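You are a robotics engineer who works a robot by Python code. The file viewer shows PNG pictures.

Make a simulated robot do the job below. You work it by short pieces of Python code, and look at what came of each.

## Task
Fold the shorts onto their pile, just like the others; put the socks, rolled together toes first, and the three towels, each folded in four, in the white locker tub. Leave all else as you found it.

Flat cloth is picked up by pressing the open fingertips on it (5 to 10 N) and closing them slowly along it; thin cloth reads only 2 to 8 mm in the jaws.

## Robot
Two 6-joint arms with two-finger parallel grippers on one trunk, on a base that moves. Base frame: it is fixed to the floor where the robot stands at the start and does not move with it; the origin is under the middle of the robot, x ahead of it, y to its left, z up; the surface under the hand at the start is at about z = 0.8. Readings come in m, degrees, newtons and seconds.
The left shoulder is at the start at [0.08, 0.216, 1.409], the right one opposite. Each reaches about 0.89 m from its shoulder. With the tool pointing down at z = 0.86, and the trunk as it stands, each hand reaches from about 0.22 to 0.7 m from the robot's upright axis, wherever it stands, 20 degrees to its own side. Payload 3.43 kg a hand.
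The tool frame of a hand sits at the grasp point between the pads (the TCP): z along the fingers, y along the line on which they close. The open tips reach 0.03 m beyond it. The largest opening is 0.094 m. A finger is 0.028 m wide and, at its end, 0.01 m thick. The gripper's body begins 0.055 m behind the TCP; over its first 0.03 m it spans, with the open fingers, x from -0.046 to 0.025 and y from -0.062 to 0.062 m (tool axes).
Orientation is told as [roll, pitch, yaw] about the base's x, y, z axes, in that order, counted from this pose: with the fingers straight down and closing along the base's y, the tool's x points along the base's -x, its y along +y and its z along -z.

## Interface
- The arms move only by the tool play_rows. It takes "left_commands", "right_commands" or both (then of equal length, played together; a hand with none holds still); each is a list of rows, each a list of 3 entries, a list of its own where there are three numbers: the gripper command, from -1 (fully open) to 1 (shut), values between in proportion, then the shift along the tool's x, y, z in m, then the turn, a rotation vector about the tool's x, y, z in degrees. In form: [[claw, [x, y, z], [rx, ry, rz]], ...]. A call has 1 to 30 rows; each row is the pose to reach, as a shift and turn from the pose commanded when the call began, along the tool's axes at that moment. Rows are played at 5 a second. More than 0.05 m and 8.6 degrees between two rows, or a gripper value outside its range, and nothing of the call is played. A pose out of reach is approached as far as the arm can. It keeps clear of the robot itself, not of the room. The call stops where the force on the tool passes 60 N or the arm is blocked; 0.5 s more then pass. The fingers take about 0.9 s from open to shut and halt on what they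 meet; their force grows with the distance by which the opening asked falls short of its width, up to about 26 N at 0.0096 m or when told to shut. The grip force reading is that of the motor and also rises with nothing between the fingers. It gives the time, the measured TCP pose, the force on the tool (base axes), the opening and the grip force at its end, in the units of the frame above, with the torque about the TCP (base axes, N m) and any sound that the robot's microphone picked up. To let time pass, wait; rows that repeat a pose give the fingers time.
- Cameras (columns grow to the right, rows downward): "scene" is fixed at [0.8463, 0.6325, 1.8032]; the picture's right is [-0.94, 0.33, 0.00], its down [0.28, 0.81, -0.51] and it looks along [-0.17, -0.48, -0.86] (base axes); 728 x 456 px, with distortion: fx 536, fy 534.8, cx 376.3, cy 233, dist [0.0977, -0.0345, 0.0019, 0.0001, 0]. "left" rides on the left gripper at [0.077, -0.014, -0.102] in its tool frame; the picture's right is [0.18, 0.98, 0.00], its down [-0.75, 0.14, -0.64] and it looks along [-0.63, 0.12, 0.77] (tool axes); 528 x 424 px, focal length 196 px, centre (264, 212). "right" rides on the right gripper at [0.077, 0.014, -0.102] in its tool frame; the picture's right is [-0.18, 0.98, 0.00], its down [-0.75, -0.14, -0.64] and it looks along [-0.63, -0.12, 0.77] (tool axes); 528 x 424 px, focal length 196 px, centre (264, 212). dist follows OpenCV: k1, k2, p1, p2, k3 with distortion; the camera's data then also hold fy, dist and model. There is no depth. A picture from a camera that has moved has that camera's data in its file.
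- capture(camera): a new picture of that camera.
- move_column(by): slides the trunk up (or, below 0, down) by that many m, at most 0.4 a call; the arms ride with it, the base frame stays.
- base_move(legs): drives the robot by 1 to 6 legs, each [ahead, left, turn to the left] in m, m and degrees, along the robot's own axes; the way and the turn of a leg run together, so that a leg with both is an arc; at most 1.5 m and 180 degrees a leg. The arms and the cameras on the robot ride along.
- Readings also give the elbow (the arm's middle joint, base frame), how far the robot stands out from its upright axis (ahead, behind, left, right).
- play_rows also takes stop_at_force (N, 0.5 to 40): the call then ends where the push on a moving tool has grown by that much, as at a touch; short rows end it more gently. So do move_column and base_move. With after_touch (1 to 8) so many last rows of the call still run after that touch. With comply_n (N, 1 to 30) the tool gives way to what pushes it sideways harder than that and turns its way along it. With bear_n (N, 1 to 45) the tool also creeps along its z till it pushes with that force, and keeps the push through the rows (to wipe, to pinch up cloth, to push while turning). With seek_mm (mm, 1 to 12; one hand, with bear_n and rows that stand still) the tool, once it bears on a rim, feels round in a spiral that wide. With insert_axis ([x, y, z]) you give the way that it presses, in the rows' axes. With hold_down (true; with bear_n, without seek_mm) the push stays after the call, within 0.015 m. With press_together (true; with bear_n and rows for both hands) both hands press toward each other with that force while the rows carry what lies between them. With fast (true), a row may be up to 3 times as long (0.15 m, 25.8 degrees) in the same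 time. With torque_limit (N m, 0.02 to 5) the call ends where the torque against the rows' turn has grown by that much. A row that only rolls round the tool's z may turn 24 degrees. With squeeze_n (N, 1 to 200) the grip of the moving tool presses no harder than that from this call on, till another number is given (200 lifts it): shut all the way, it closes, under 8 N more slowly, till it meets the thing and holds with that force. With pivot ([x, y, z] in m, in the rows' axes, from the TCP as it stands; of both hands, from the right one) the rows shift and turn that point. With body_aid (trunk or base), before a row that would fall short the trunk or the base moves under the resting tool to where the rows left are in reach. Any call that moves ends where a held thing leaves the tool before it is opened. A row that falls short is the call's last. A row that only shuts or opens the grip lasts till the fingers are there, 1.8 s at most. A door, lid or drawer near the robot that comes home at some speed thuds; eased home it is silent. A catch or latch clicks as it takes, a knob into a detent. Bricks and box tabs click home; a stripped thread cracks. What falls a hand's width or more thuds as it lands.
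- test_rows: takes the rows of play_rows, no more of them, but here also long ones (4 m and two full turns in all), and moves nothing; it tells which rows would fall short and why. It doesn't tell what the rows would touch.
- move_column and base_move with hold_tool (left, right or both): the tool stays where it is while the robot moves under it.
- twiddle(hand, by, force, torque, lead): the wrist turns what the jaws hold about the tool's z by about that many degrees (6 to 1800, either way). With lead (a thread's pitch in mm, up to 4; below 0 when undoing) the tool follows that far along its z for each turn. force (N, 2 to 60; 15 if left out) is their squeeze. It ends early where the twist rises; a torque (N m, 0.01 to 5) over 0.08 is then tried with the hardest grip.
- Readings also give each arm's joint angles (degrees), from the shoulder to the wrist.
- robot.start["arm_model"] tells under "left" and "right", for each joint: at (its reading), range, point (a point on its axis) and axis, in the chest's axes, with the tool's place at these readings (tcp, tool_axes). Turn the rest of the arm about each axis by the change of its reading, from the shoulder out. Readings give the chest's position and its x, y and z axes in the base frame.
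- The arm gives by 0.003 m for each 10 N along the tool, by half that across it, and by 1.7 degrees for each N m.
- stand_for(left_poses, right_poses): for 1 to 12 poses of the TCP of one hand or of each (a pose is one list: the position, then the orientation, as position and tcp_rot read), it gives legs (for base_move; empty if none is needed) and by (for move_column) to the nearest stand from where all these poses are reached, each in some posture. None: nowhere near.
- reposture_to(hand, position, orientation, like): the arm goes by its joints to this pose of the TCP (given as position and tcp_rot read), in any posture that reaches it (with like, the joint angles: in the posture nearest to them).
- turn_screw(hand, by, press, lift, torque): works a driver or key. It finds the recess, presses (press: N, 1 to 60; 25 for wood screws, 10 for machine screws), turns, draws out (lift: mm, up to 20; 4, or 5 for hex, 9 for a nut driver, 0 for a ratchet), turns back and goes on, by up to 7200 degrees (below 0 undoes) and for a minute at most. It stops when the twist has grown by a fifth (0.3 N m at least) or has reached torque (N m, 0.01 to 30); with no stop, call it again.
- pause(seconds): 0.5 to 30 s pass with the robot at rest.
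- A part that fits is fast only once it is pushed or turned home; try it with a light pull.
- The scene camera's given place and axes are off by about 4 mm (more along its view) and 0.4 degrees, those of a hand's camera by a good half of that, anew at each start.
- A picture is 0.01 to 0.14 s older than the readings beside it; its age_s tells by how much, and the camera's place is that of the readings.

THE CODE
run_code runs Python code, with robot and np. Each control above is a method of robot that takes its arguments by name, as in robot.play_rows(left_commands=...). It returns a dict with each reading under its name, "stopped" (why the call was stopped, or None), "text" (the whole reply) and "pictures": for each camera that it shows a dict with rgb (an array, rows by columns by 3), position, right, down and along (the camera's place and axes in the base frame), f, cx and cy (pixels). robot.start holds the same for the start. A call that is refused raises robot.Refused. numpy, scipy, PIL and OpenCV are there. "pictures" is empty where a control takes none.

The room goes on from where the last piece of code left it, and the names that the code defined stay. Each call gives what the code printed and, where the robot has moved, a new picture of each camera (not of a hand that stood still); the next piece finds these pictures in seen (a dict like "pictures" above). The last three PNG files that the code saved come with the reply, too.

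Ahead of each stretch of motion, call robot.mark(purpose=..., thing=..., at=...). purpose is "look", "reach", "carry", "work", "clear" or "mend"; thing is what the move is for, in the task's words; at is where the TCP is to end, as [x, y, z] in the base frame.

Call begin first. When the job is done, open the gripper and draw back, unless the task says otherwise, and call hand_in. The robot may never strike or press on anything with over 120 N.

Request:
begin()

```text
The code runs in /workdir/runs/start0.
time_s: 0.0
left_position: [0.4854, 0.2396, 0.9358]
left_tcp_rot: [0.0, 0.0, 0.0]
left_force: [0.0, 0.0, 0.0]
left_torque: [0.0, 0.0, 0.0]
left_opening: 0.094
left_grasp_force: 0.1
left_joint angles: [3.4, 9.7, 0.0, 102.1, 0.0, -111.7, -3.4]
left_elbow: [0.177, 0.221, 1.058]
right_position: [0.3785, -0.0924, 0.9399]
right_tcp_rot: [0.1, 0.0, 0.0]
right_force: [0.0, 0.0, 0.0]
right_torque: [0.0, 0.0, 0.0]
right_opening: 0.094
right_grasp_force: 0.0
right_joint angles: [-22.4, -2.8, 0.0, 117.7, 0.1, -114.8, 22.5]
right_elbow: [0.098, -0.208, 1.045]
trunk travel left (down, up): [-0.74, 0.1]
robot x, y, heading: [-0.0009, -0.0023, 0.3]
stands out: [0.53, 0.33, 0.3, 0.31]
chest position: [0.0003, -0.0, 1.4088]
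chest axes: [[1.0, 0.0, -0.0002], [0.0, 1.0, 0.0], [0.0002, 0.0, 1.0]]
at 0 s; pictures: scene, right, left
```

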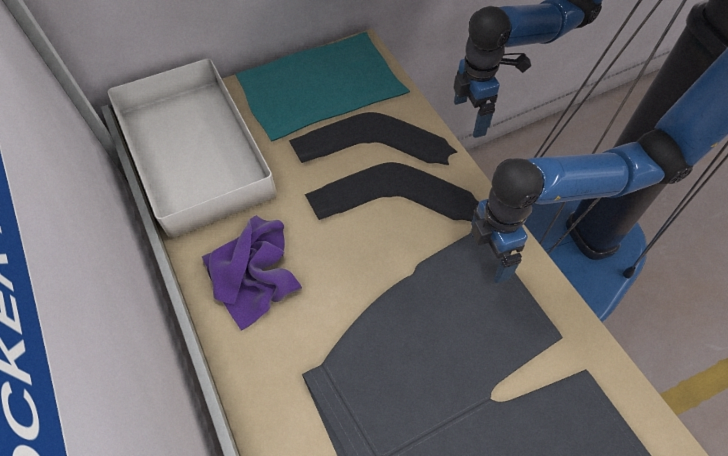

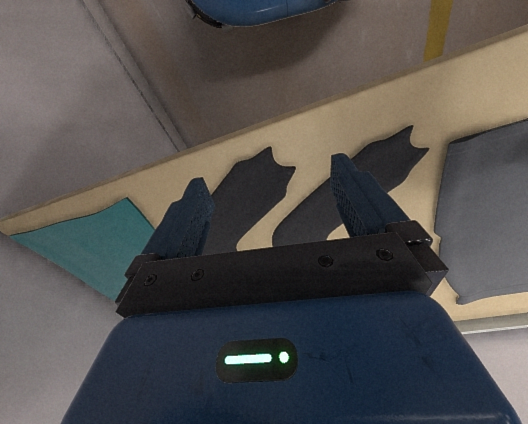

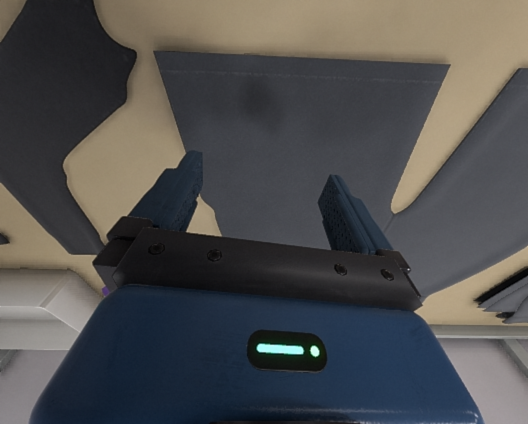

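```python
import cv2, json
from PIL import Image
st=robot.start
print(st.keys())
for k,p in st['pictures'].items():
    print(k,{a:(b if a!='rgb' else b.shape) for a,b in p.items()})
print(st['arm_model'])
def save(p,name,s=2,crop=None):
    im=p['rgb'] if isinstance(p,dict) else p
    if crop: im=im[crop[1]:crop[3],crop[0]:crop[2]]
    Image.fromarray(cv2.resize(np.ascontiguousarray(im),None,fx=s,fy=s,interpolation=cv2.INTER_CUBIC)).save(name)
save(st['pictures']['scene'],'s.png',2)
save(st['pictures']['left'],'l.png',2.5)
save(st['pictures']['right'],'r.png',2.5)
```

```text
dict_keys(['stopped', 'text', 'time_s', 'left_position', 'left_tcp_rot', 'left_force', 'left_torque', 'left_opening', 'left_grasp_force', 'left_joint angles', 'left_elbow', 'right_position', 'right_tcp_rot', 'right_force', 'right_torque', 'right_opening', 'right_grasp_force', 'right_joint angles', 'right_elbow', 'trunk travel left (down, up)', 'robot x, y, heading', 'stands out', 'chest position', 'chest axes', 'pictures', 'arm_model'])
scene {'position': array([0.8463, 0.6325, 1.8032]), 'right': array([-0.9442,  0.3293,  0.    ]), 'down': array([ 0.2826,  0.8103, -0.5133]), 'along': array([-0.169 , -0.4847, -0.8582]), 'f': 536.0, 'cx': 376.3, 'cy': 233.0, 'fy': 534.8, 'dist': array([ 0.0977, -0.0345,  0.0019,  0.0001,  0.    ]), 'model': 'radial', 'age_s': 0.122, 'rgb': (456, 728, 3)}
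right {'position': array([ 0.3022, -0.0786,  1.0415]), 'right': array([0.1847, 0.9828, 0.0015]), 'down': array([ 0.7528, -0.1425,  0.6427]), 'along': array([ 0.6318, -0.1176, -0.7662]), 'f': 196.0, 'cx': 264.0, 'cy': 212.0, 'age_s': 0.111, 'rgb': (424, 528, 3)}
left {'position': array([0.4091, 0.2248, 1.0381]), 'right': array([-1.845e-01,  9.829e-01, -9.000e-04]), 'down': array([0.7531, 0.1419, 0.6425]), 'along': array([ 0.6316,  0.1177, -0.7663]), 'f': 196.0, 'cx': 264.0, 'cy': 212.0, 'age_s': 0.104, 'rgb': (424, 528, 3)}
{'left': {'at': [3.4, 9.67, 0.0, 102.05, 0.04, -111.75, -3.37], 'range': [[-107.0, 107.0], [-66.0, 124.0], [0.0, 0.0], [2.0, 147.0], [-164.0, 164.0], [-115.0, 115.0], [-172.0, 172.0]], 'point': [[0.0797, 0.2156, 0.1021], [0.0797, 0.2156, 0.0002], [0.098, 0.2167, -0.107], [0.177, 0.2214, -0.3508], [0.2849, 0.2278, -0.3476], [0.4851, 0.2397, -0.2677], [0.4851, 0.2397, -0.3377]], 'axis': [[-0.0002, 0.0, 1.0], [0.0594, -0.9982, 0.0], [0.0, 0.0, 0.0], [0.0594, -0.9982, 0.0], [-0.9273, -0.0552, -0.3702], [0.0591, -0.9982, 0.0006], [0.0003, 0.0006, 1.0]], 'slides': [False, False, False, False, False, False, False], 'tcp': [0.4851, 0.2396, -0.4727], 'tool_axes': [[-1.0, -0.0003, 0.0003], [-0.0003, 1.0, -0.0006], [-0.0003, -0.0006, -1.0]]}, 'right': {'at': [-22.39, -2.84, 0.0, 117.71, 0.09, -114.85, 22.47], 'range': [[-107.0, 107.0], [-66.0, 124.0], [0.0, 0.0], [2.0, 147.0], [-164.0, 164.0], [-115.0, 115.0], [-172.0, 172.0]], 'point': [[0.0797, -0.2157, 0.1021], [0.0797, -0.2157, 0.0002], [0.0748, -0.2177, -0.1084], [0.0974, -0.2084, -0.3636], [0.197, -0.1674, -0.3544], [0.3782, -0.0927, -0.2636], [0.3782, -0.0926, -0.3336]], 'axis': [[0.0002, 0.0, -1.0], [0.3809, -0.9246, 0.0], [0.0, 0.0, 0.0], [0.3809, -0.9246, 0.0], [0.8388, 0.3456, 0.4208], [0.3815, -0.9244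, -0.0014], [0.0001, 0.0016, -1.0]], 'slides': [False, False, False, False, False, False, False], 'tcp': [0.3782, -0.0924, -0.4686], 'tool_axes': [[-1.0, 0.0008, -0.0001], [0.0008, 1.0, 0.0016], [0.0001, 0.0016, -1.0]]}}
at 0 s; pictures: s.png, l.png, r.png
```

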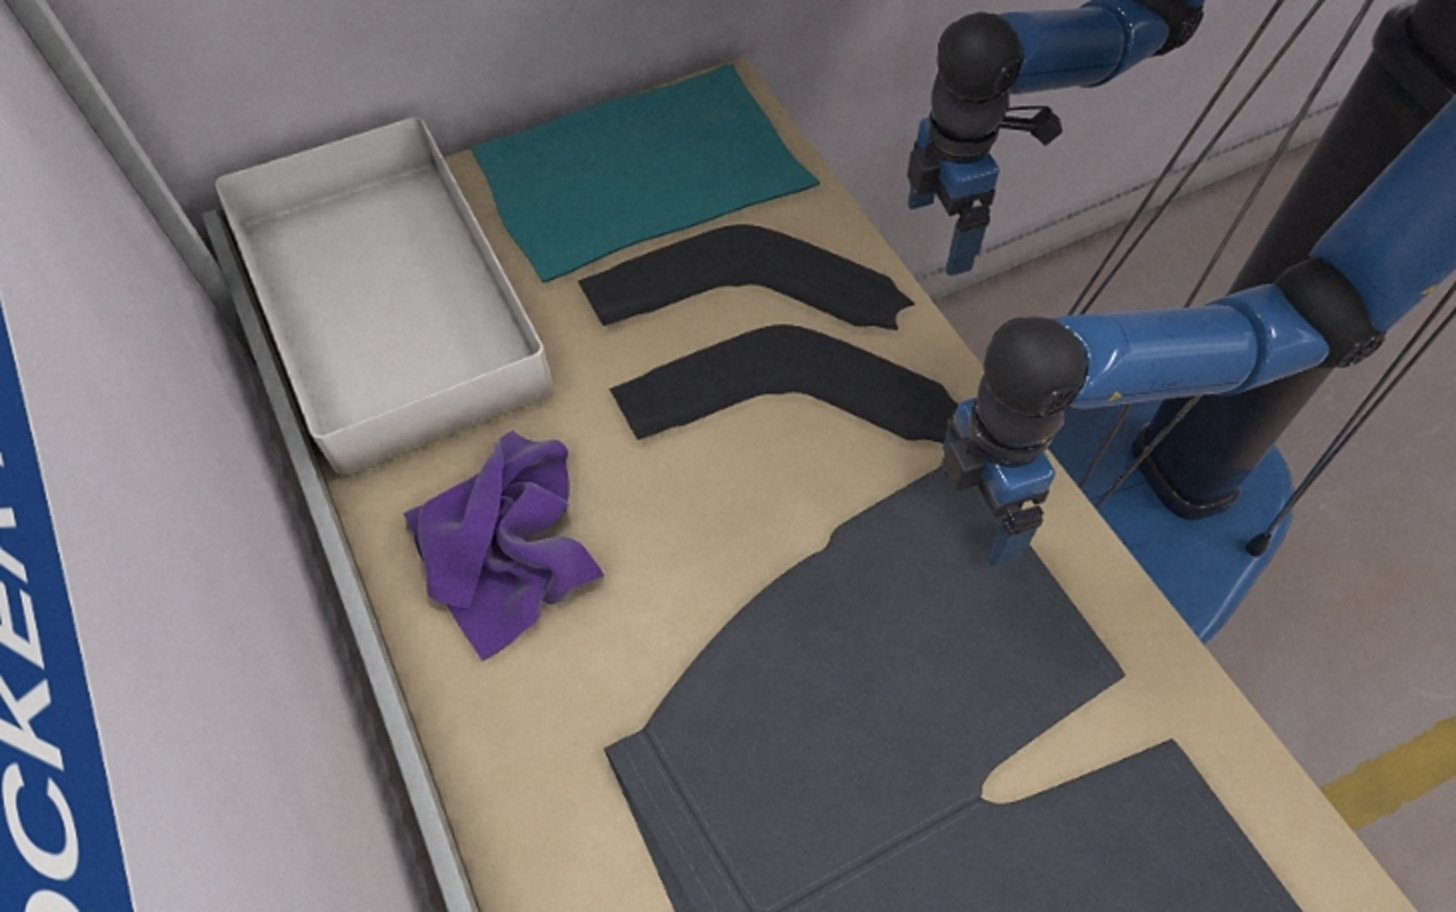

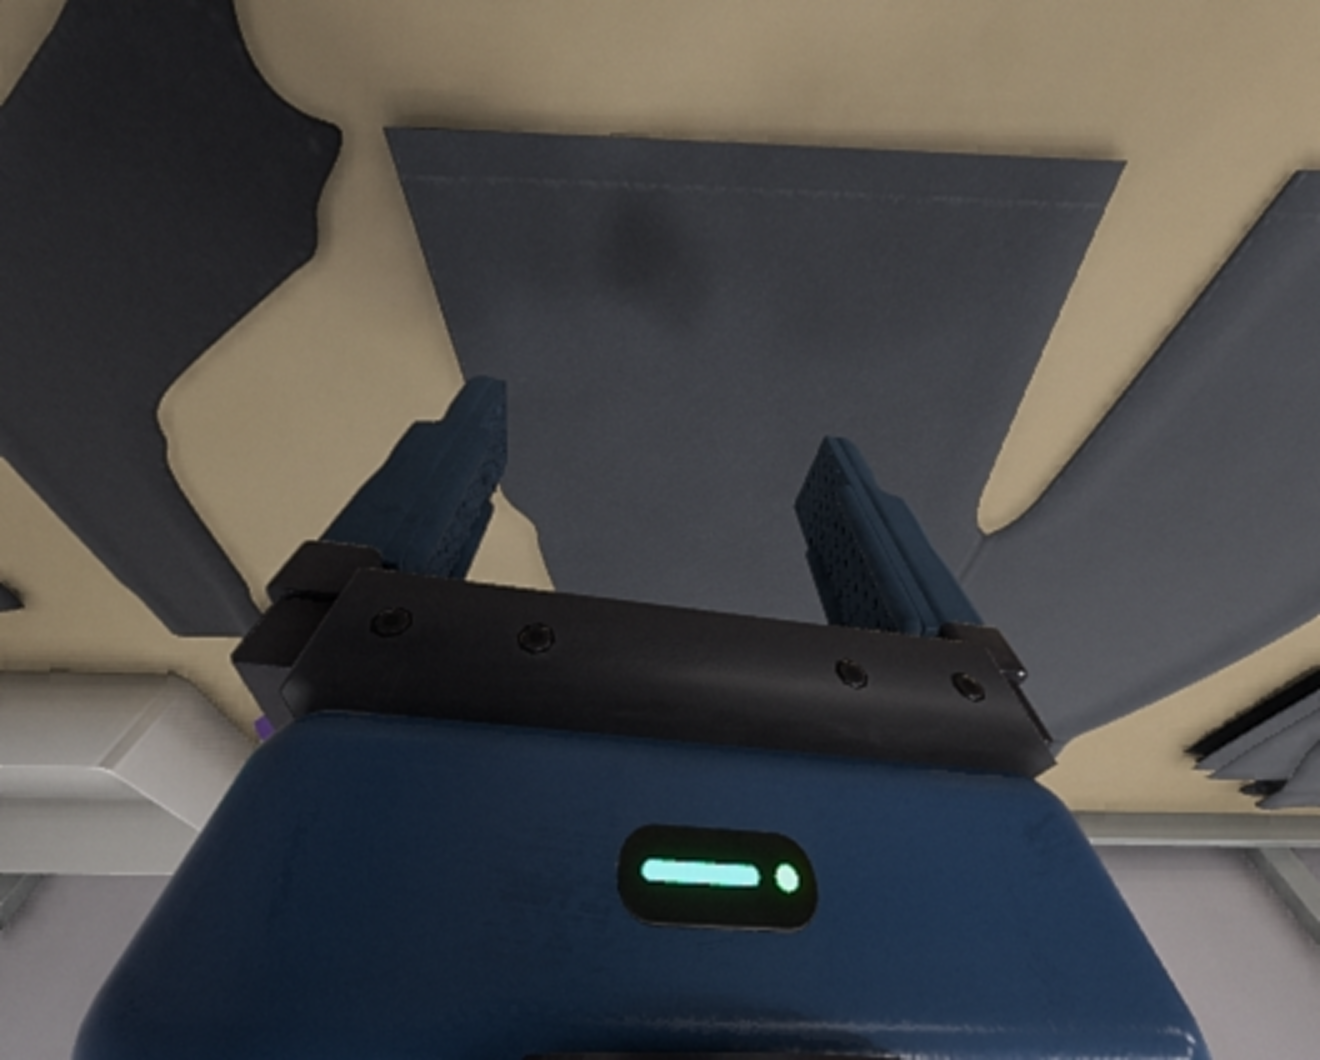

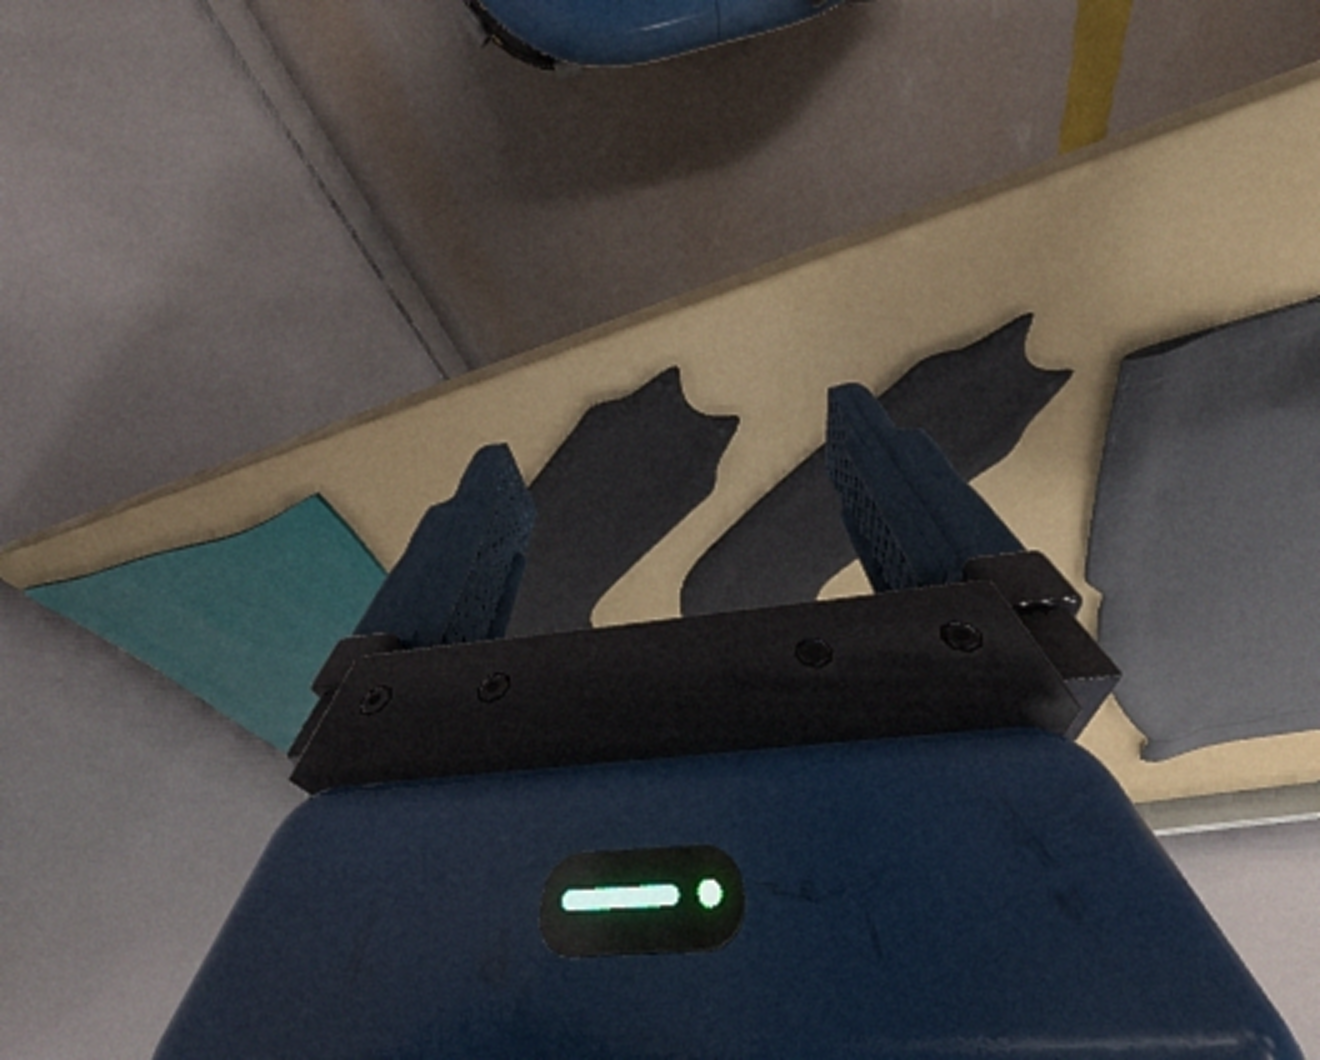

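```python
from scipy.spatial.transform import Rotation as Rot
def proj(p,P):
    P=np.asarray(P,float); d=P-p['position']
    X=d@p['right'];Y=d@p['down'];Z=d@p['along']
    x=X/Z;y=Y/Z
    if 'dist' in p and p.get('dist') is not None:
        k1,k2,p1,p2,k3=p['dist']; r2=x*x+y*y
        f=1+k1*r2+k2*r2**2+k3*r2**3
        x,y=x*f+2*p1*x*y+p2*(r2+2*x*x), y*f+p1*(r2+2*y*y)+2*p2*x*y
        bad=r2>1.2
    else: bad=np.zeros_like(Z,bool)
    u=p['f']*x+p['cx']; v=p.get('fy',p['f'])*y+p['cy']
    bad=bad|(Z<=0.005)
    return np.where(bad,-1e3,u),np.where(bad,-1e3,v)
def ray(p,u,v):
    K=np.array([[p['f'],0,p['cx']],[0,p.get('fy',p['f']),p['cy']],[0,0,1]])
    if 'dist' in p and p.get('dist') is not None:
        x,y=cv2.undistortPoints(np.array([[[u,v]]],float),K,np.array(p['dist'],float))[0,0]
    else: x,y=(u-p['cx'])/p['f'],(v-p['cy'])/p['f']
    d=p['along']+x*p['right']+y*p['down']; return d/np.linalg.norm(d)
ZT=0.8
def bp(p,u,v,z=None):
    z=ZT if z is None else z
    d=ray(p,u,v); return p['position']+d*(z-p['position'][2])/d[2]
def tri(obs):
    A=np.zeros((3,3));b=np.zeros(3)
    for p,u,v in obs:
        d=ray(p,u,v);M=np.eye(3)-np.outer(d,d);A+=M;b+=M@p['position']
    X=np.linalg.solve(A,b)
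    return X,[round(float(np.linalg.norm(np.cross(X-p['position'],ray(p,u,v)))),4) for p,u,v in obs]
def top(p,name=None,xr=(0.2,1.2),yr=(-0.7,0.8),res=0.001,z=None,gain=1.0,gamma=1.0,grid=0.1,pts=None):
    # up = +x, left = +y
    z=ZT if z is None else z
    xs=np.arange(xr[1],xr[0],-res); ys=np.arange(yr[1],yr[0],-res)
    Y,X=np.meshgrid(ys,xs); P=np.stack([X,Y,np.full_like(X,z)],-1)
    u,v=proj(p,P)
    im=cv2.remap(np.ascontiguousarray(p['rgb']),u.astype(np.float32),v.astype(np.float32),cv2.INTER_CUBIC)
    im=(np.clip((im/255.*gain),0,1)**gamma*255).astype(np.uint8)
    im=np.ascontiguousarray(im)
    if grid:
        ov=im.copy()
        for x in np.arange(np.ceil(xr[0]/grid)*grid,xr[1],grid):
            r=int(round((xr[1]-x)/res)); cv2.line(ov,(0,r),(im.shape[1],r),(255,255,0),1)
        for y in np.arange(np.ceil(yr[0]/grid)*grid,yr[1],grid):
            c=int(round((yr[1]-y)/res)); cv2.line(ov,(c,0),(c,im.shape[0]),(255,255,0),1)
        im=cv2.addWeighted(ov,0.35,im,0.65,0)
        for x in np.arange(np.ceil(xr[0]/grid)*grid,xr[1],grid):
            r=int(round((xr[1]-x)/res)); cv2.putText(im,'%.2f'%x,(2,r-2),0,0.45,(255,60,60),1)
        for y in np.arange(np.ceil(yr[0]/grid)*grid,yr[1],grid):
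            c=int(round((yr[1]-y)/res)); cv2.putText(im,'%.2f'%y,(c+2,12),0,0.45,(255,60,60),1)
    if pts is not None:
        for q in pts: cv2.circle(im,(int(round((yr[1]-q[1])/res)),int(round((xr[1]-q[0])/res))),4,(255,0,0),1)
    if name: Image.fromarray(im).save(name)
    return im
S0=st['pictures']['scene'];L0=st['pictures']['left'];R0=st['pictures']['right']
top(S0,'s.png',gamma=0.7);top(L0,'l.png',yr=(-0.3,1.3),gamma=0.7);top(R0,'r.png',gamma=0.7)
print(tri([(S0,1124/2,676/2),(L0,1125/2.5,161/2.5)]))
print(tri([(S0,1173/2,740/2),(L0,1297/2.5,171/2.5)]))
print(tri([(S0,914/2,304/2),(R0,678/2.5,367/2.5)]))
print(tri([(S0,818/2,183/2),(R0,318/2.5,493/2.5)]))
print(tri([(S0,984/2,797/2),(L0,985/2.5,533/2.5)]))
```

```text
(array([0.38783443, 0.40590602, 0.79802475]), [0.0, 0.0])
(array([0.3776451 , 0.47471387, 0.79885453]), [0.0006, 0.0006])
(array([ 0.39486325, -0.08480077,  0.80261829]), [0.0028, 0.0028])
(array([ 0.43079851, -0.30576021,  0.80512681]), [0.0018, 0.0018])
(array([0.56751889, 0.46582312, 0.80085997]), [0.0019, 0.0019])
at 0 s; pictures: s.png, l.png, r.png
```

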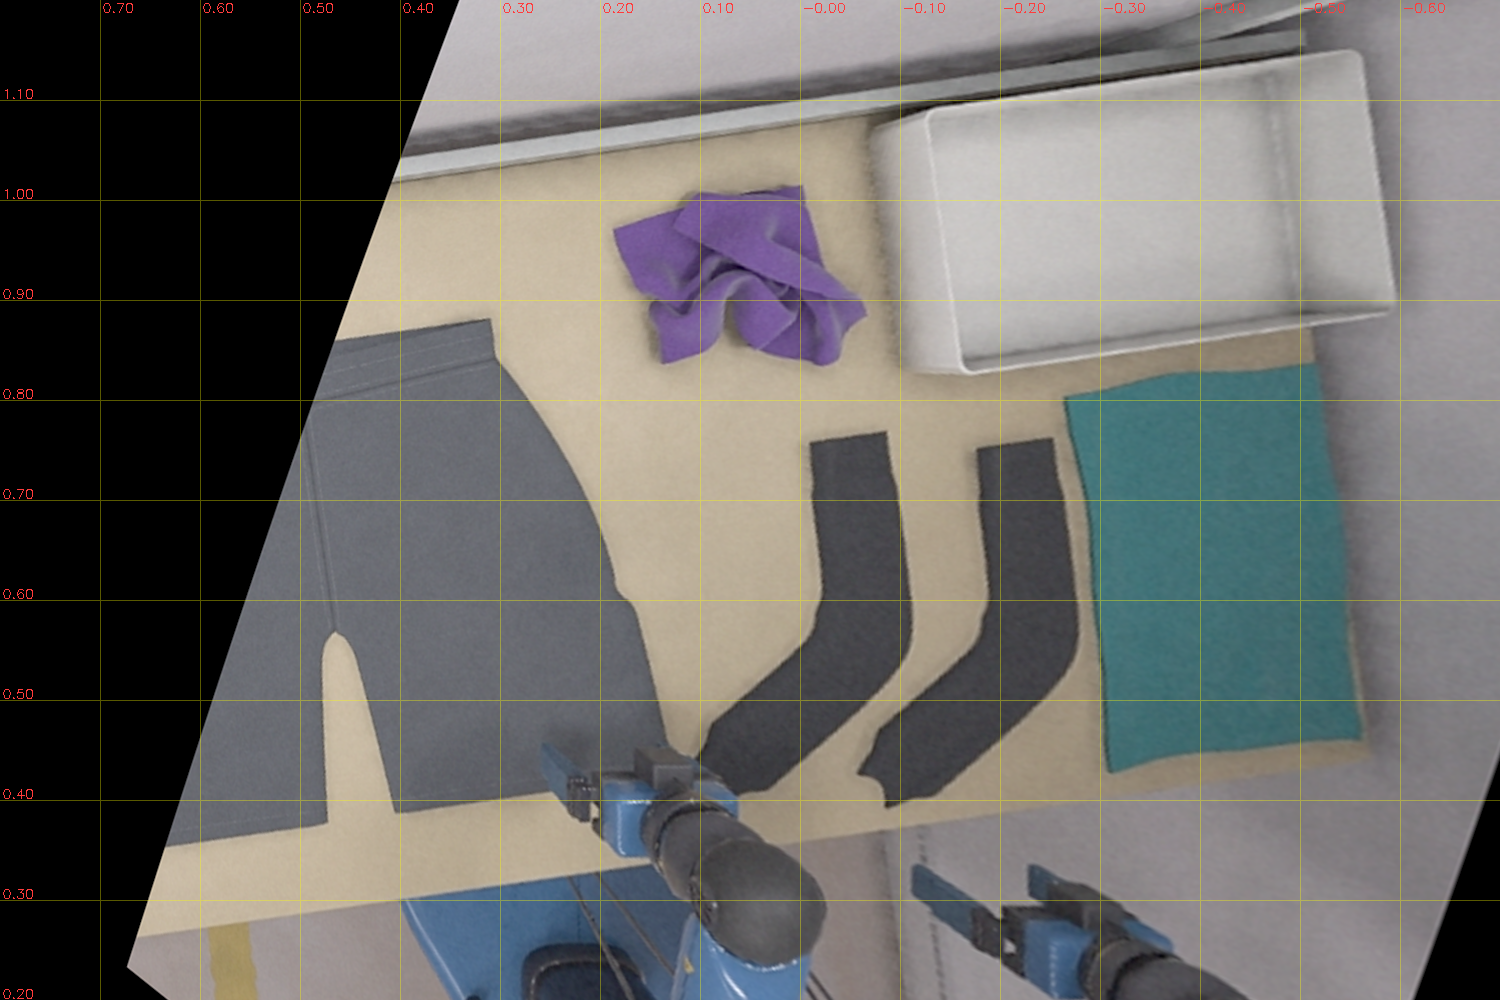

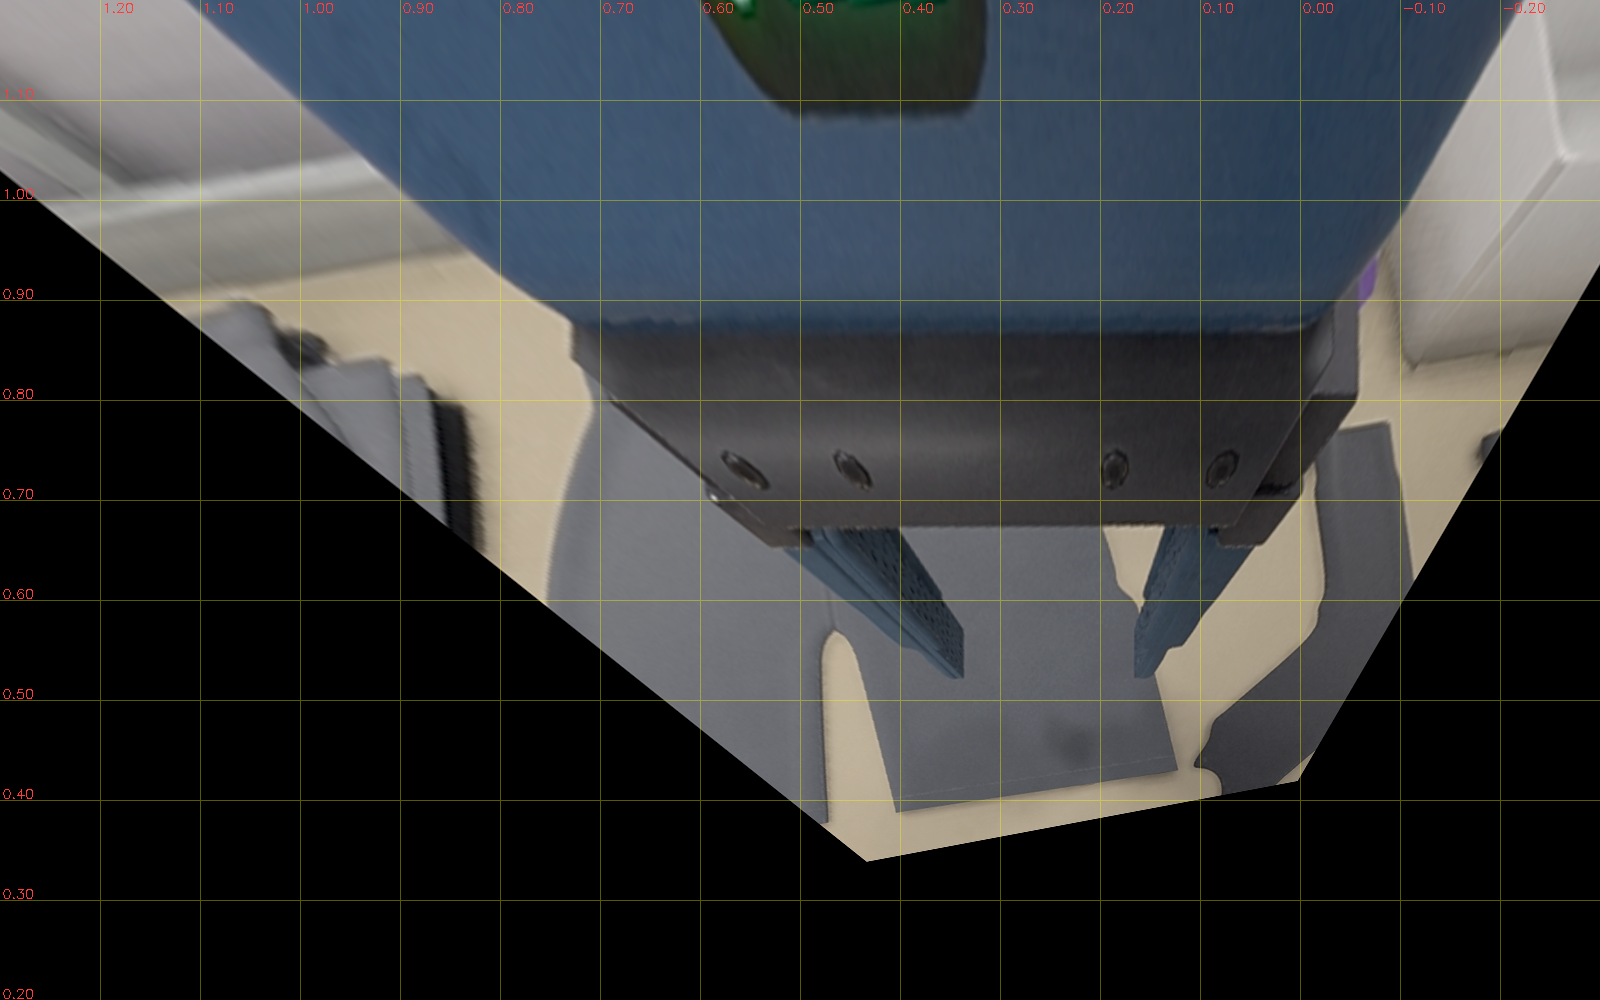

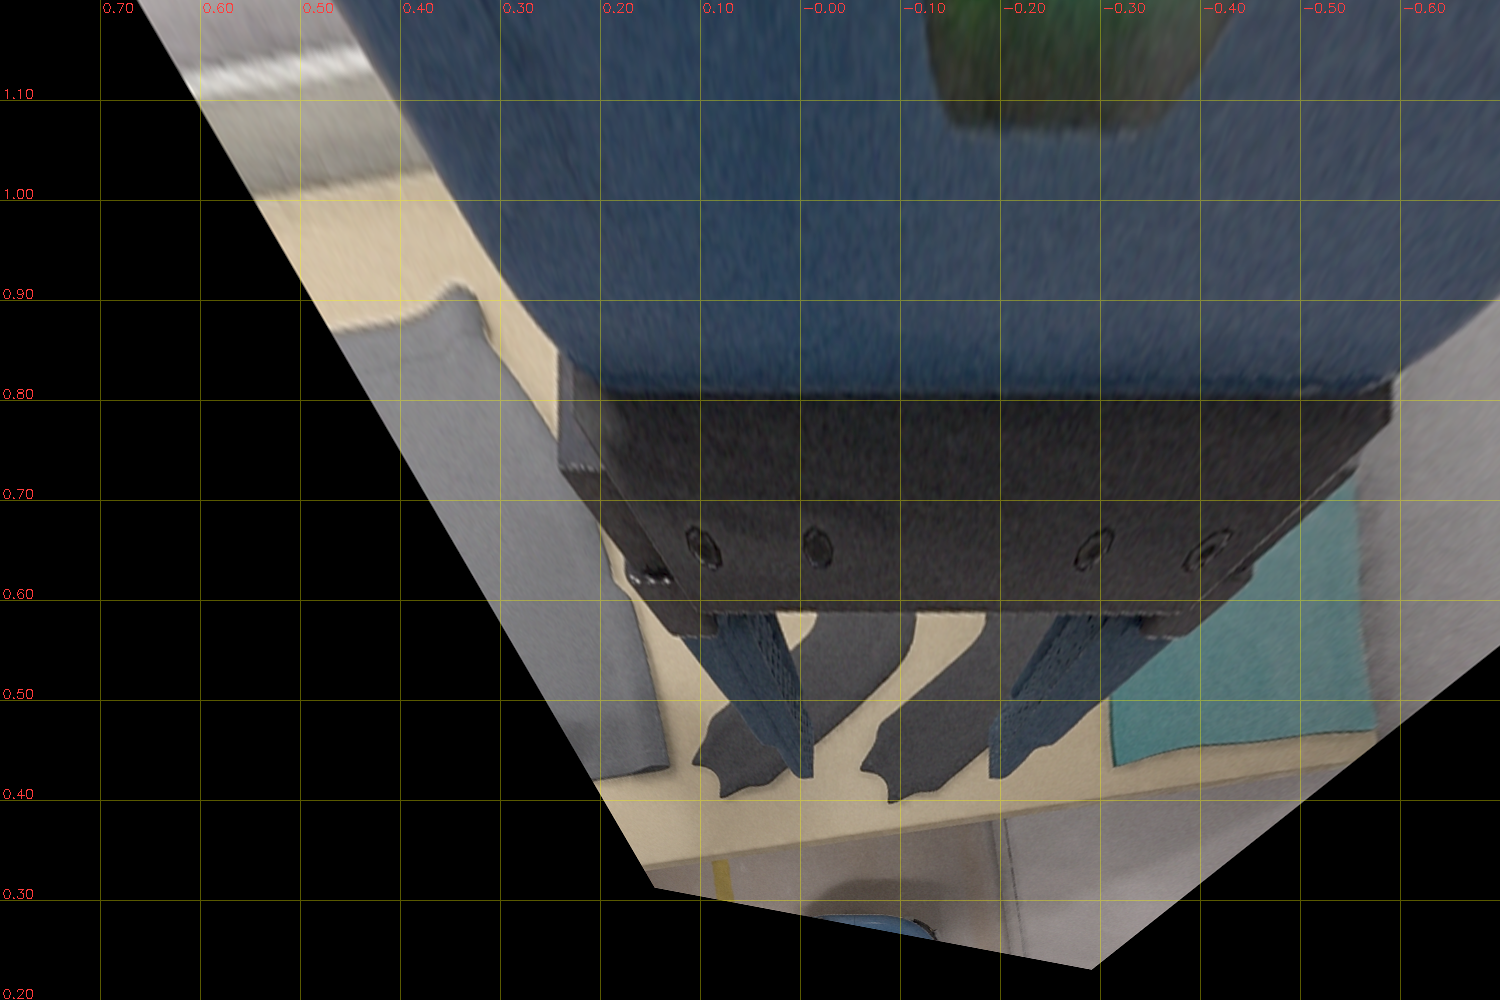

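```python
RT0=np.diag([-1.,1,-1])
def Rrpy(r): return Rot.from_euler('xyz',r,degrees=True).as_matrix()@RT0
def rpy(R): return Rot.from_matrix(R@RT0).as_euler('xyz',degrees=True)
def Rz(a): return Rot.from_euler('z',a,degrees=True).as_matrix()
def ori(yaw,tilt=0,tdir=None):
    # fingers down, closing line along yaw+90; then fingers leaned by tilt toward compass direction tdir
    tdir=yaw if tdir is None else tdir
    ax=np.array([np.sin(np.radians(tdir)),-np.cos(np.radians(tdir)),0])
    return Rot.from_rotvec(ax*np.radians(tilt)).as_matrix()@Rz(yaw)@RT0
last=dict(st)
CMD={h:[np.array(st[h+'_position']),Rrpy(st[h+'_tcp_rot']),-1.0] for h in('left','right')}
def sync(r,hands=('left','right')):
    for h in hands:
        CMD[h][0]=np.array(r[h+'_position'],float);CMD[h][1]=Rrpy(r[h+'_tcp_rot'])
def brief(r,hands=('left','right')):
    print('t',r.get('time_s'),'stopped:',r.get('stopped'),'base',r.get('robot x, y, heading'),'chest',r.get('chest position'))
    for h in hands:
        if h+'_position' in r: print(' ',h,r[h+'_position'],r[h+'_tcp_rot'],'F',r[h+'_force'],'open',r[h+'_opening'],'gf',r[h+'_grasp_force'],'q',r[h+'_joint angles'])
    known=('time_s','left_','right_','trunk travel','robot x','stands out','chest ')
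    for ln in r['text'].split('\n'):
        if ln.strip() and not ln.startswith(known): print('  >',ln)
def claw(w): return float(np.clip(1-2*w/0.094,-1,1))
AM=st['arm_model']
def fk(h,q,full=False):
    m=AM[h];R=np.eye(3);t=np.zeros(3);pts=[]
    for i in range(7):
        p=np.array(m['point'][i]);pts.append(R@p+t)
        if i==2: continue
        a=np.array(m['axis'][i]);a=a/np.linalg.norm(a)
        Ri=Rot.from_rotvec(a*np.radians(q[i]-m['at'][i])).as_matrix()
        t=R@(p-Ri@p)+t;R=R@Ri
    P=R@np.array(m['tcp'])+t;RR=R@np.array(m['tool_axes']).T
    return (P,RR,pts) if full else (P,RR)
from scipy.optimize import least_squares
IDX=[0,1,3,4,5,6]
def ik(h,P,R,base=None,cz=None,q0=None):
    base=last['robot x, y, heading'] if base is None else base
    cz=last['chest position'][2] if cz is None else cz
    B=Rz(base[2]);Pc=B.T@(np.array(P)-[base[0],base[1],cz]);Rc=B.T@R
    rg=np.array(AM[h]['range'])[IDX]
    q0=np.array(last[h+'_joint angles'] if q0 is None else q0,float)
    def f(x):
        q=np.zeros(7);q[IDX]=x;p,r=fk(h,q)
        return np.r_[(p-Pc)*1000,Rot.from_matrix(r@Rc.T).as_rotvec()*200]
    s=least_squares(f,np.clip(q0[IDX],rg[:,0]+.1,rg[:,1]-.1),bounds=(rg[:,0],rg[:,1]),max_nfev=60)
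    q=np.zeros(7);q[IDX]=s.x
    pts=[B@p+[base[0],base[1],cz] for p in fk(h,q,True)[2]]
    return q.round(1),round(float(np.linalg.norm(s.fun)),1),pts
def rows_from(h,poses):
    p0,R0_,g=CMD[h]
    return [[float(np.clip(c,-1,1)),[float(x) for x in R0_.T@(np.array(p)-p0)],[float(x) for x in np.degrees(Rot.from_matrix(R0_.T@R).as_rotvec())]] for p,R,c in poses]
from scipy.interpolate import PchipInterpolator
from scipy.spatial.transform import Slerp
def path(h,wps,n=None,step=0.04,astep=7.5,start=None,ease=True):
    # smooth path through waypoints (p,R,claw); None keeps the previous value
    cur=list(CMD[h] if start is None else start);W=[cur]
    for w in wps:
        w=list(w)+[None]*(3-len(w))
        cur=[np.array(w[0],float) if w[0] is not None else cur[0],w[1] if w[1] is not None else cur[1],w[2] if w[2] is not None else cur[2]];W.append(cur)
    d=[max(np.linalg.norm(b[0]-a[0])/step,np.degrees(Rot.from_matrix(a[1].T@b[1]).magnitude())/astep,1e-3) for a,b in zip(W,W[1:])]
    s=np.r_[0,np.cumsum(d)]
    Pi=PchipInterpolator(s,np.array([w[0] for w in W]));Ri=Slerp(s,Rot.from_matrix(np.array([w[1] for w in W])))
    fixed=n is not None
    n=n if fixed else max(2,int(np.ceil(s[-1])))
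    while True:
        u=np.arange(1,n+1)/n
        if ease: u=0.65*u+0.35*(0.5-0.5*np.cos(np.pi*u))
        t=np.clip(u*s[-1],0,s[-1])
        out=[(Pi(x),Ri(x).as_matrix(),float(np.interp(x,s,[w[2] for w in W]))) for x in t]
        seq=[W[0]]+out
        ok=all(np.linalg.norm(b[0]-a[0])<min(0.0495,step*1.25) and np.degrees(Rot.from_matrix(a[1].T@b[1]).magnitude())<8.5 for a,b in zip(seq,seq[1:]))
        if ok or fixed: return out
        n+=1
LOG=[]
def play(left=None,right=None,quiet=False,**kw):
    global last
    D={h:list(p) for h,p in(('left',left),('right',right)) if p is not None}
    n=max(len(p) for p in D.values())
    for h in D: D[h]+= [D[h][-1]]*(n-len(D[h]))
    k=int(np.ceil(n/30));m=int(np.ceil(n/k))
    for i in range(0,n,m):
        r=robot.play_rows(**{h+'_commands':rows_from(h,D[h][i:i+m]) for h in D},**kw);last=r;LOG.append(r)
        for h in D:
            e=D[h][i:i+m][-1];CMD[h]=[np.array(e[0],float),e[1],e[2]]
            if r['stopped'] or 'bear_n' in kw or np.linalg.norm(np.array(r[h+'_position'])-e[0])>0.008: sync(r,[h])
        if r['stopped']: break
    if not quiet or r['stopped']: brief(r,list(D))
    return r
def both(wl,wr,**kw):
    n=max(len(path('left',wl,**kw)),len(path('right',wr,**kw)))
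    return path('left',wl,n=n,**kw),path('right',wr,n=n,**kw)
def test(left=None,right=None):
    D={h:list(p) for h,p in(('left',left),('right',right)) if p is not None}
    n=max(len(p) for p in D.values())
    for h in D: D[h]+= [D[h][-1]]*(n-len(D[h]))
    idx=np.unique(np.linspace(0,n-1,min(n,30)).round().astype(int))
    r=robot.test_rows(**{h+'_commands':rows_from(h,[D[h][i] for i in idx]) for h in D});print(r['text'][:900]);return r
print(fk('left',st['left_joint angles']))
print(ik('left',[0.45,0.6,1.12],ori(40,15))[:2])
print(ik('left',[0.48,0.62,1.15],ori(40,15))[:2])
test(left=path('left',[([0.48,0.62,1.15],ori(40,15))]))
for uv in[(20,0),(230,30),(450,370),(130,0)]: pass
print('wall-floor',bp(R0,470/2.5,365/2.5,0),bp(R0,250/2.5,60/2.5,0),bp(S0,945/2,305/2,0),bp(S0,1310/2,150/2,0))
save(S0,'s.png',5,crop=(220,20,430,160));save(S0,'l.png',7,crop=(190,205,320,340))
```

```text
(array([ 0.48562373,  0.23976434, -0.47221757]), array([[-9.99998233e-01, -3.50798360e-05,  1.92645701e-03],
       [-3.49093348e-05,  1.00000021e+00,  1.82044596e-04],
       [-1.92664314e-03,  1.81887354e-04, -9.99998353e-01]]))
(array([  46.4,   31.5,    0. ,  101.5,    2. , -115. ,   -5.6]), 13.4)
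(array([  45.5,   39. ,    0. ,   93.7,    1.8, -115. ,   -4.8]), 13.0)
left hand would fall short: row 3, 4, 5, 6, 7, 8, 9, 10, 11 (row 3: joint 5 at its end (1 is at the shoulder); short by 0.021 m and 2.0 degrees; the last pose is in reach with the trunk moved by 0.05 m; with body_aid the robot looks for a place from which the rows are in reach)
wall-floor [ 0.62707283 -0.55602537  0.        ] [ 0.11795678 -0.68310962  0.        ] [-3.08709274e-02 -6.30869701e-01 -2.22044605e-16] [-1.00127926 -0.76745878  0.        ]
at 0 s; pictures: scene, s.png, l.png
```

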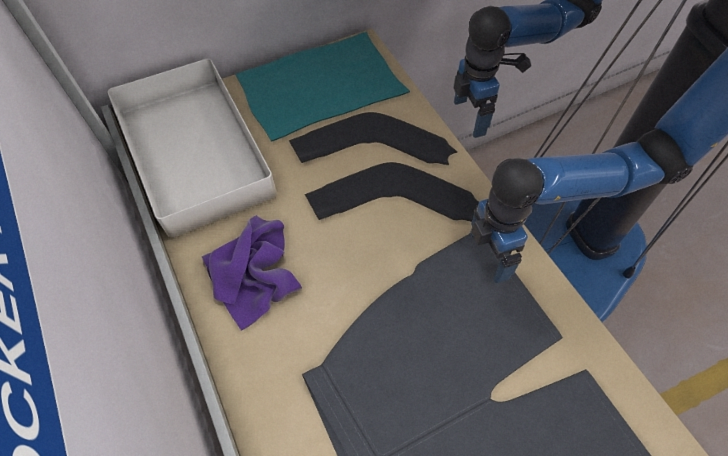

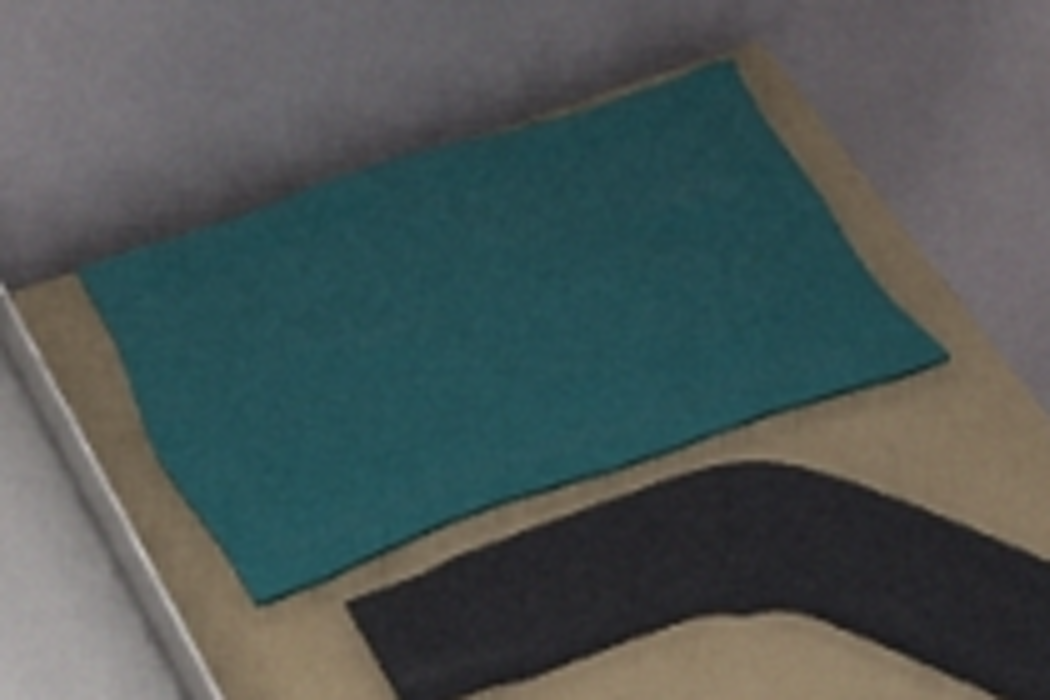

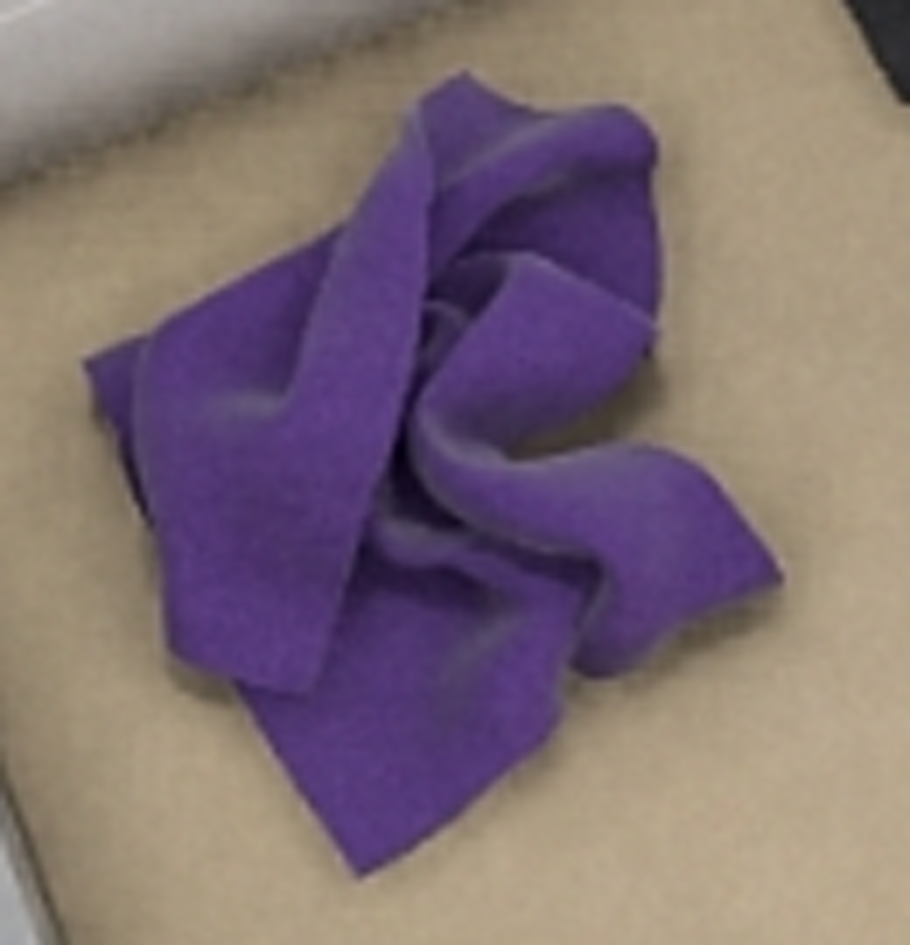

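```python
P=path('left',[([0.50,0.58,1.10],ori(35,18))])
print([ik('left',p,R)[1] for p,R,c in P])
robot.mark(purpose='look',thing='the pile of shorts',at=[0.50,0.58,1.10])
r=play(left=P)
L1=robot.capture(camera='left')['pictures']['left']
save(L1,'l.png',2.5);top(L1,'t.png',yr=(0.1,1.7),xr=(0.0,1.2),gamma=0.7)
```

```text
[0.0, 0.0, 0.0, 0.0, 0.0, 0.0, 0.0, 0.0, 0.0, 0.0]
t 2.6 stopped: None base [-0.0009, -0.0023, 0.3] chest [0.0003, -0.0002, 1.4088]
  left [0.5001, 0.5804, 1.1003] [0.0, -18.0, 35.1] F [1.0, 0.9, -0.3] open 0.094 gf 0.1 q [41.8, 32.2, 0.0, 97.2, 2.3, -111.6, -5.5]
  > left joints allow a turn about the tool's z of: [160.0, -170.0]
at 3 s; pictures: scene, left, l.png, t.png
```

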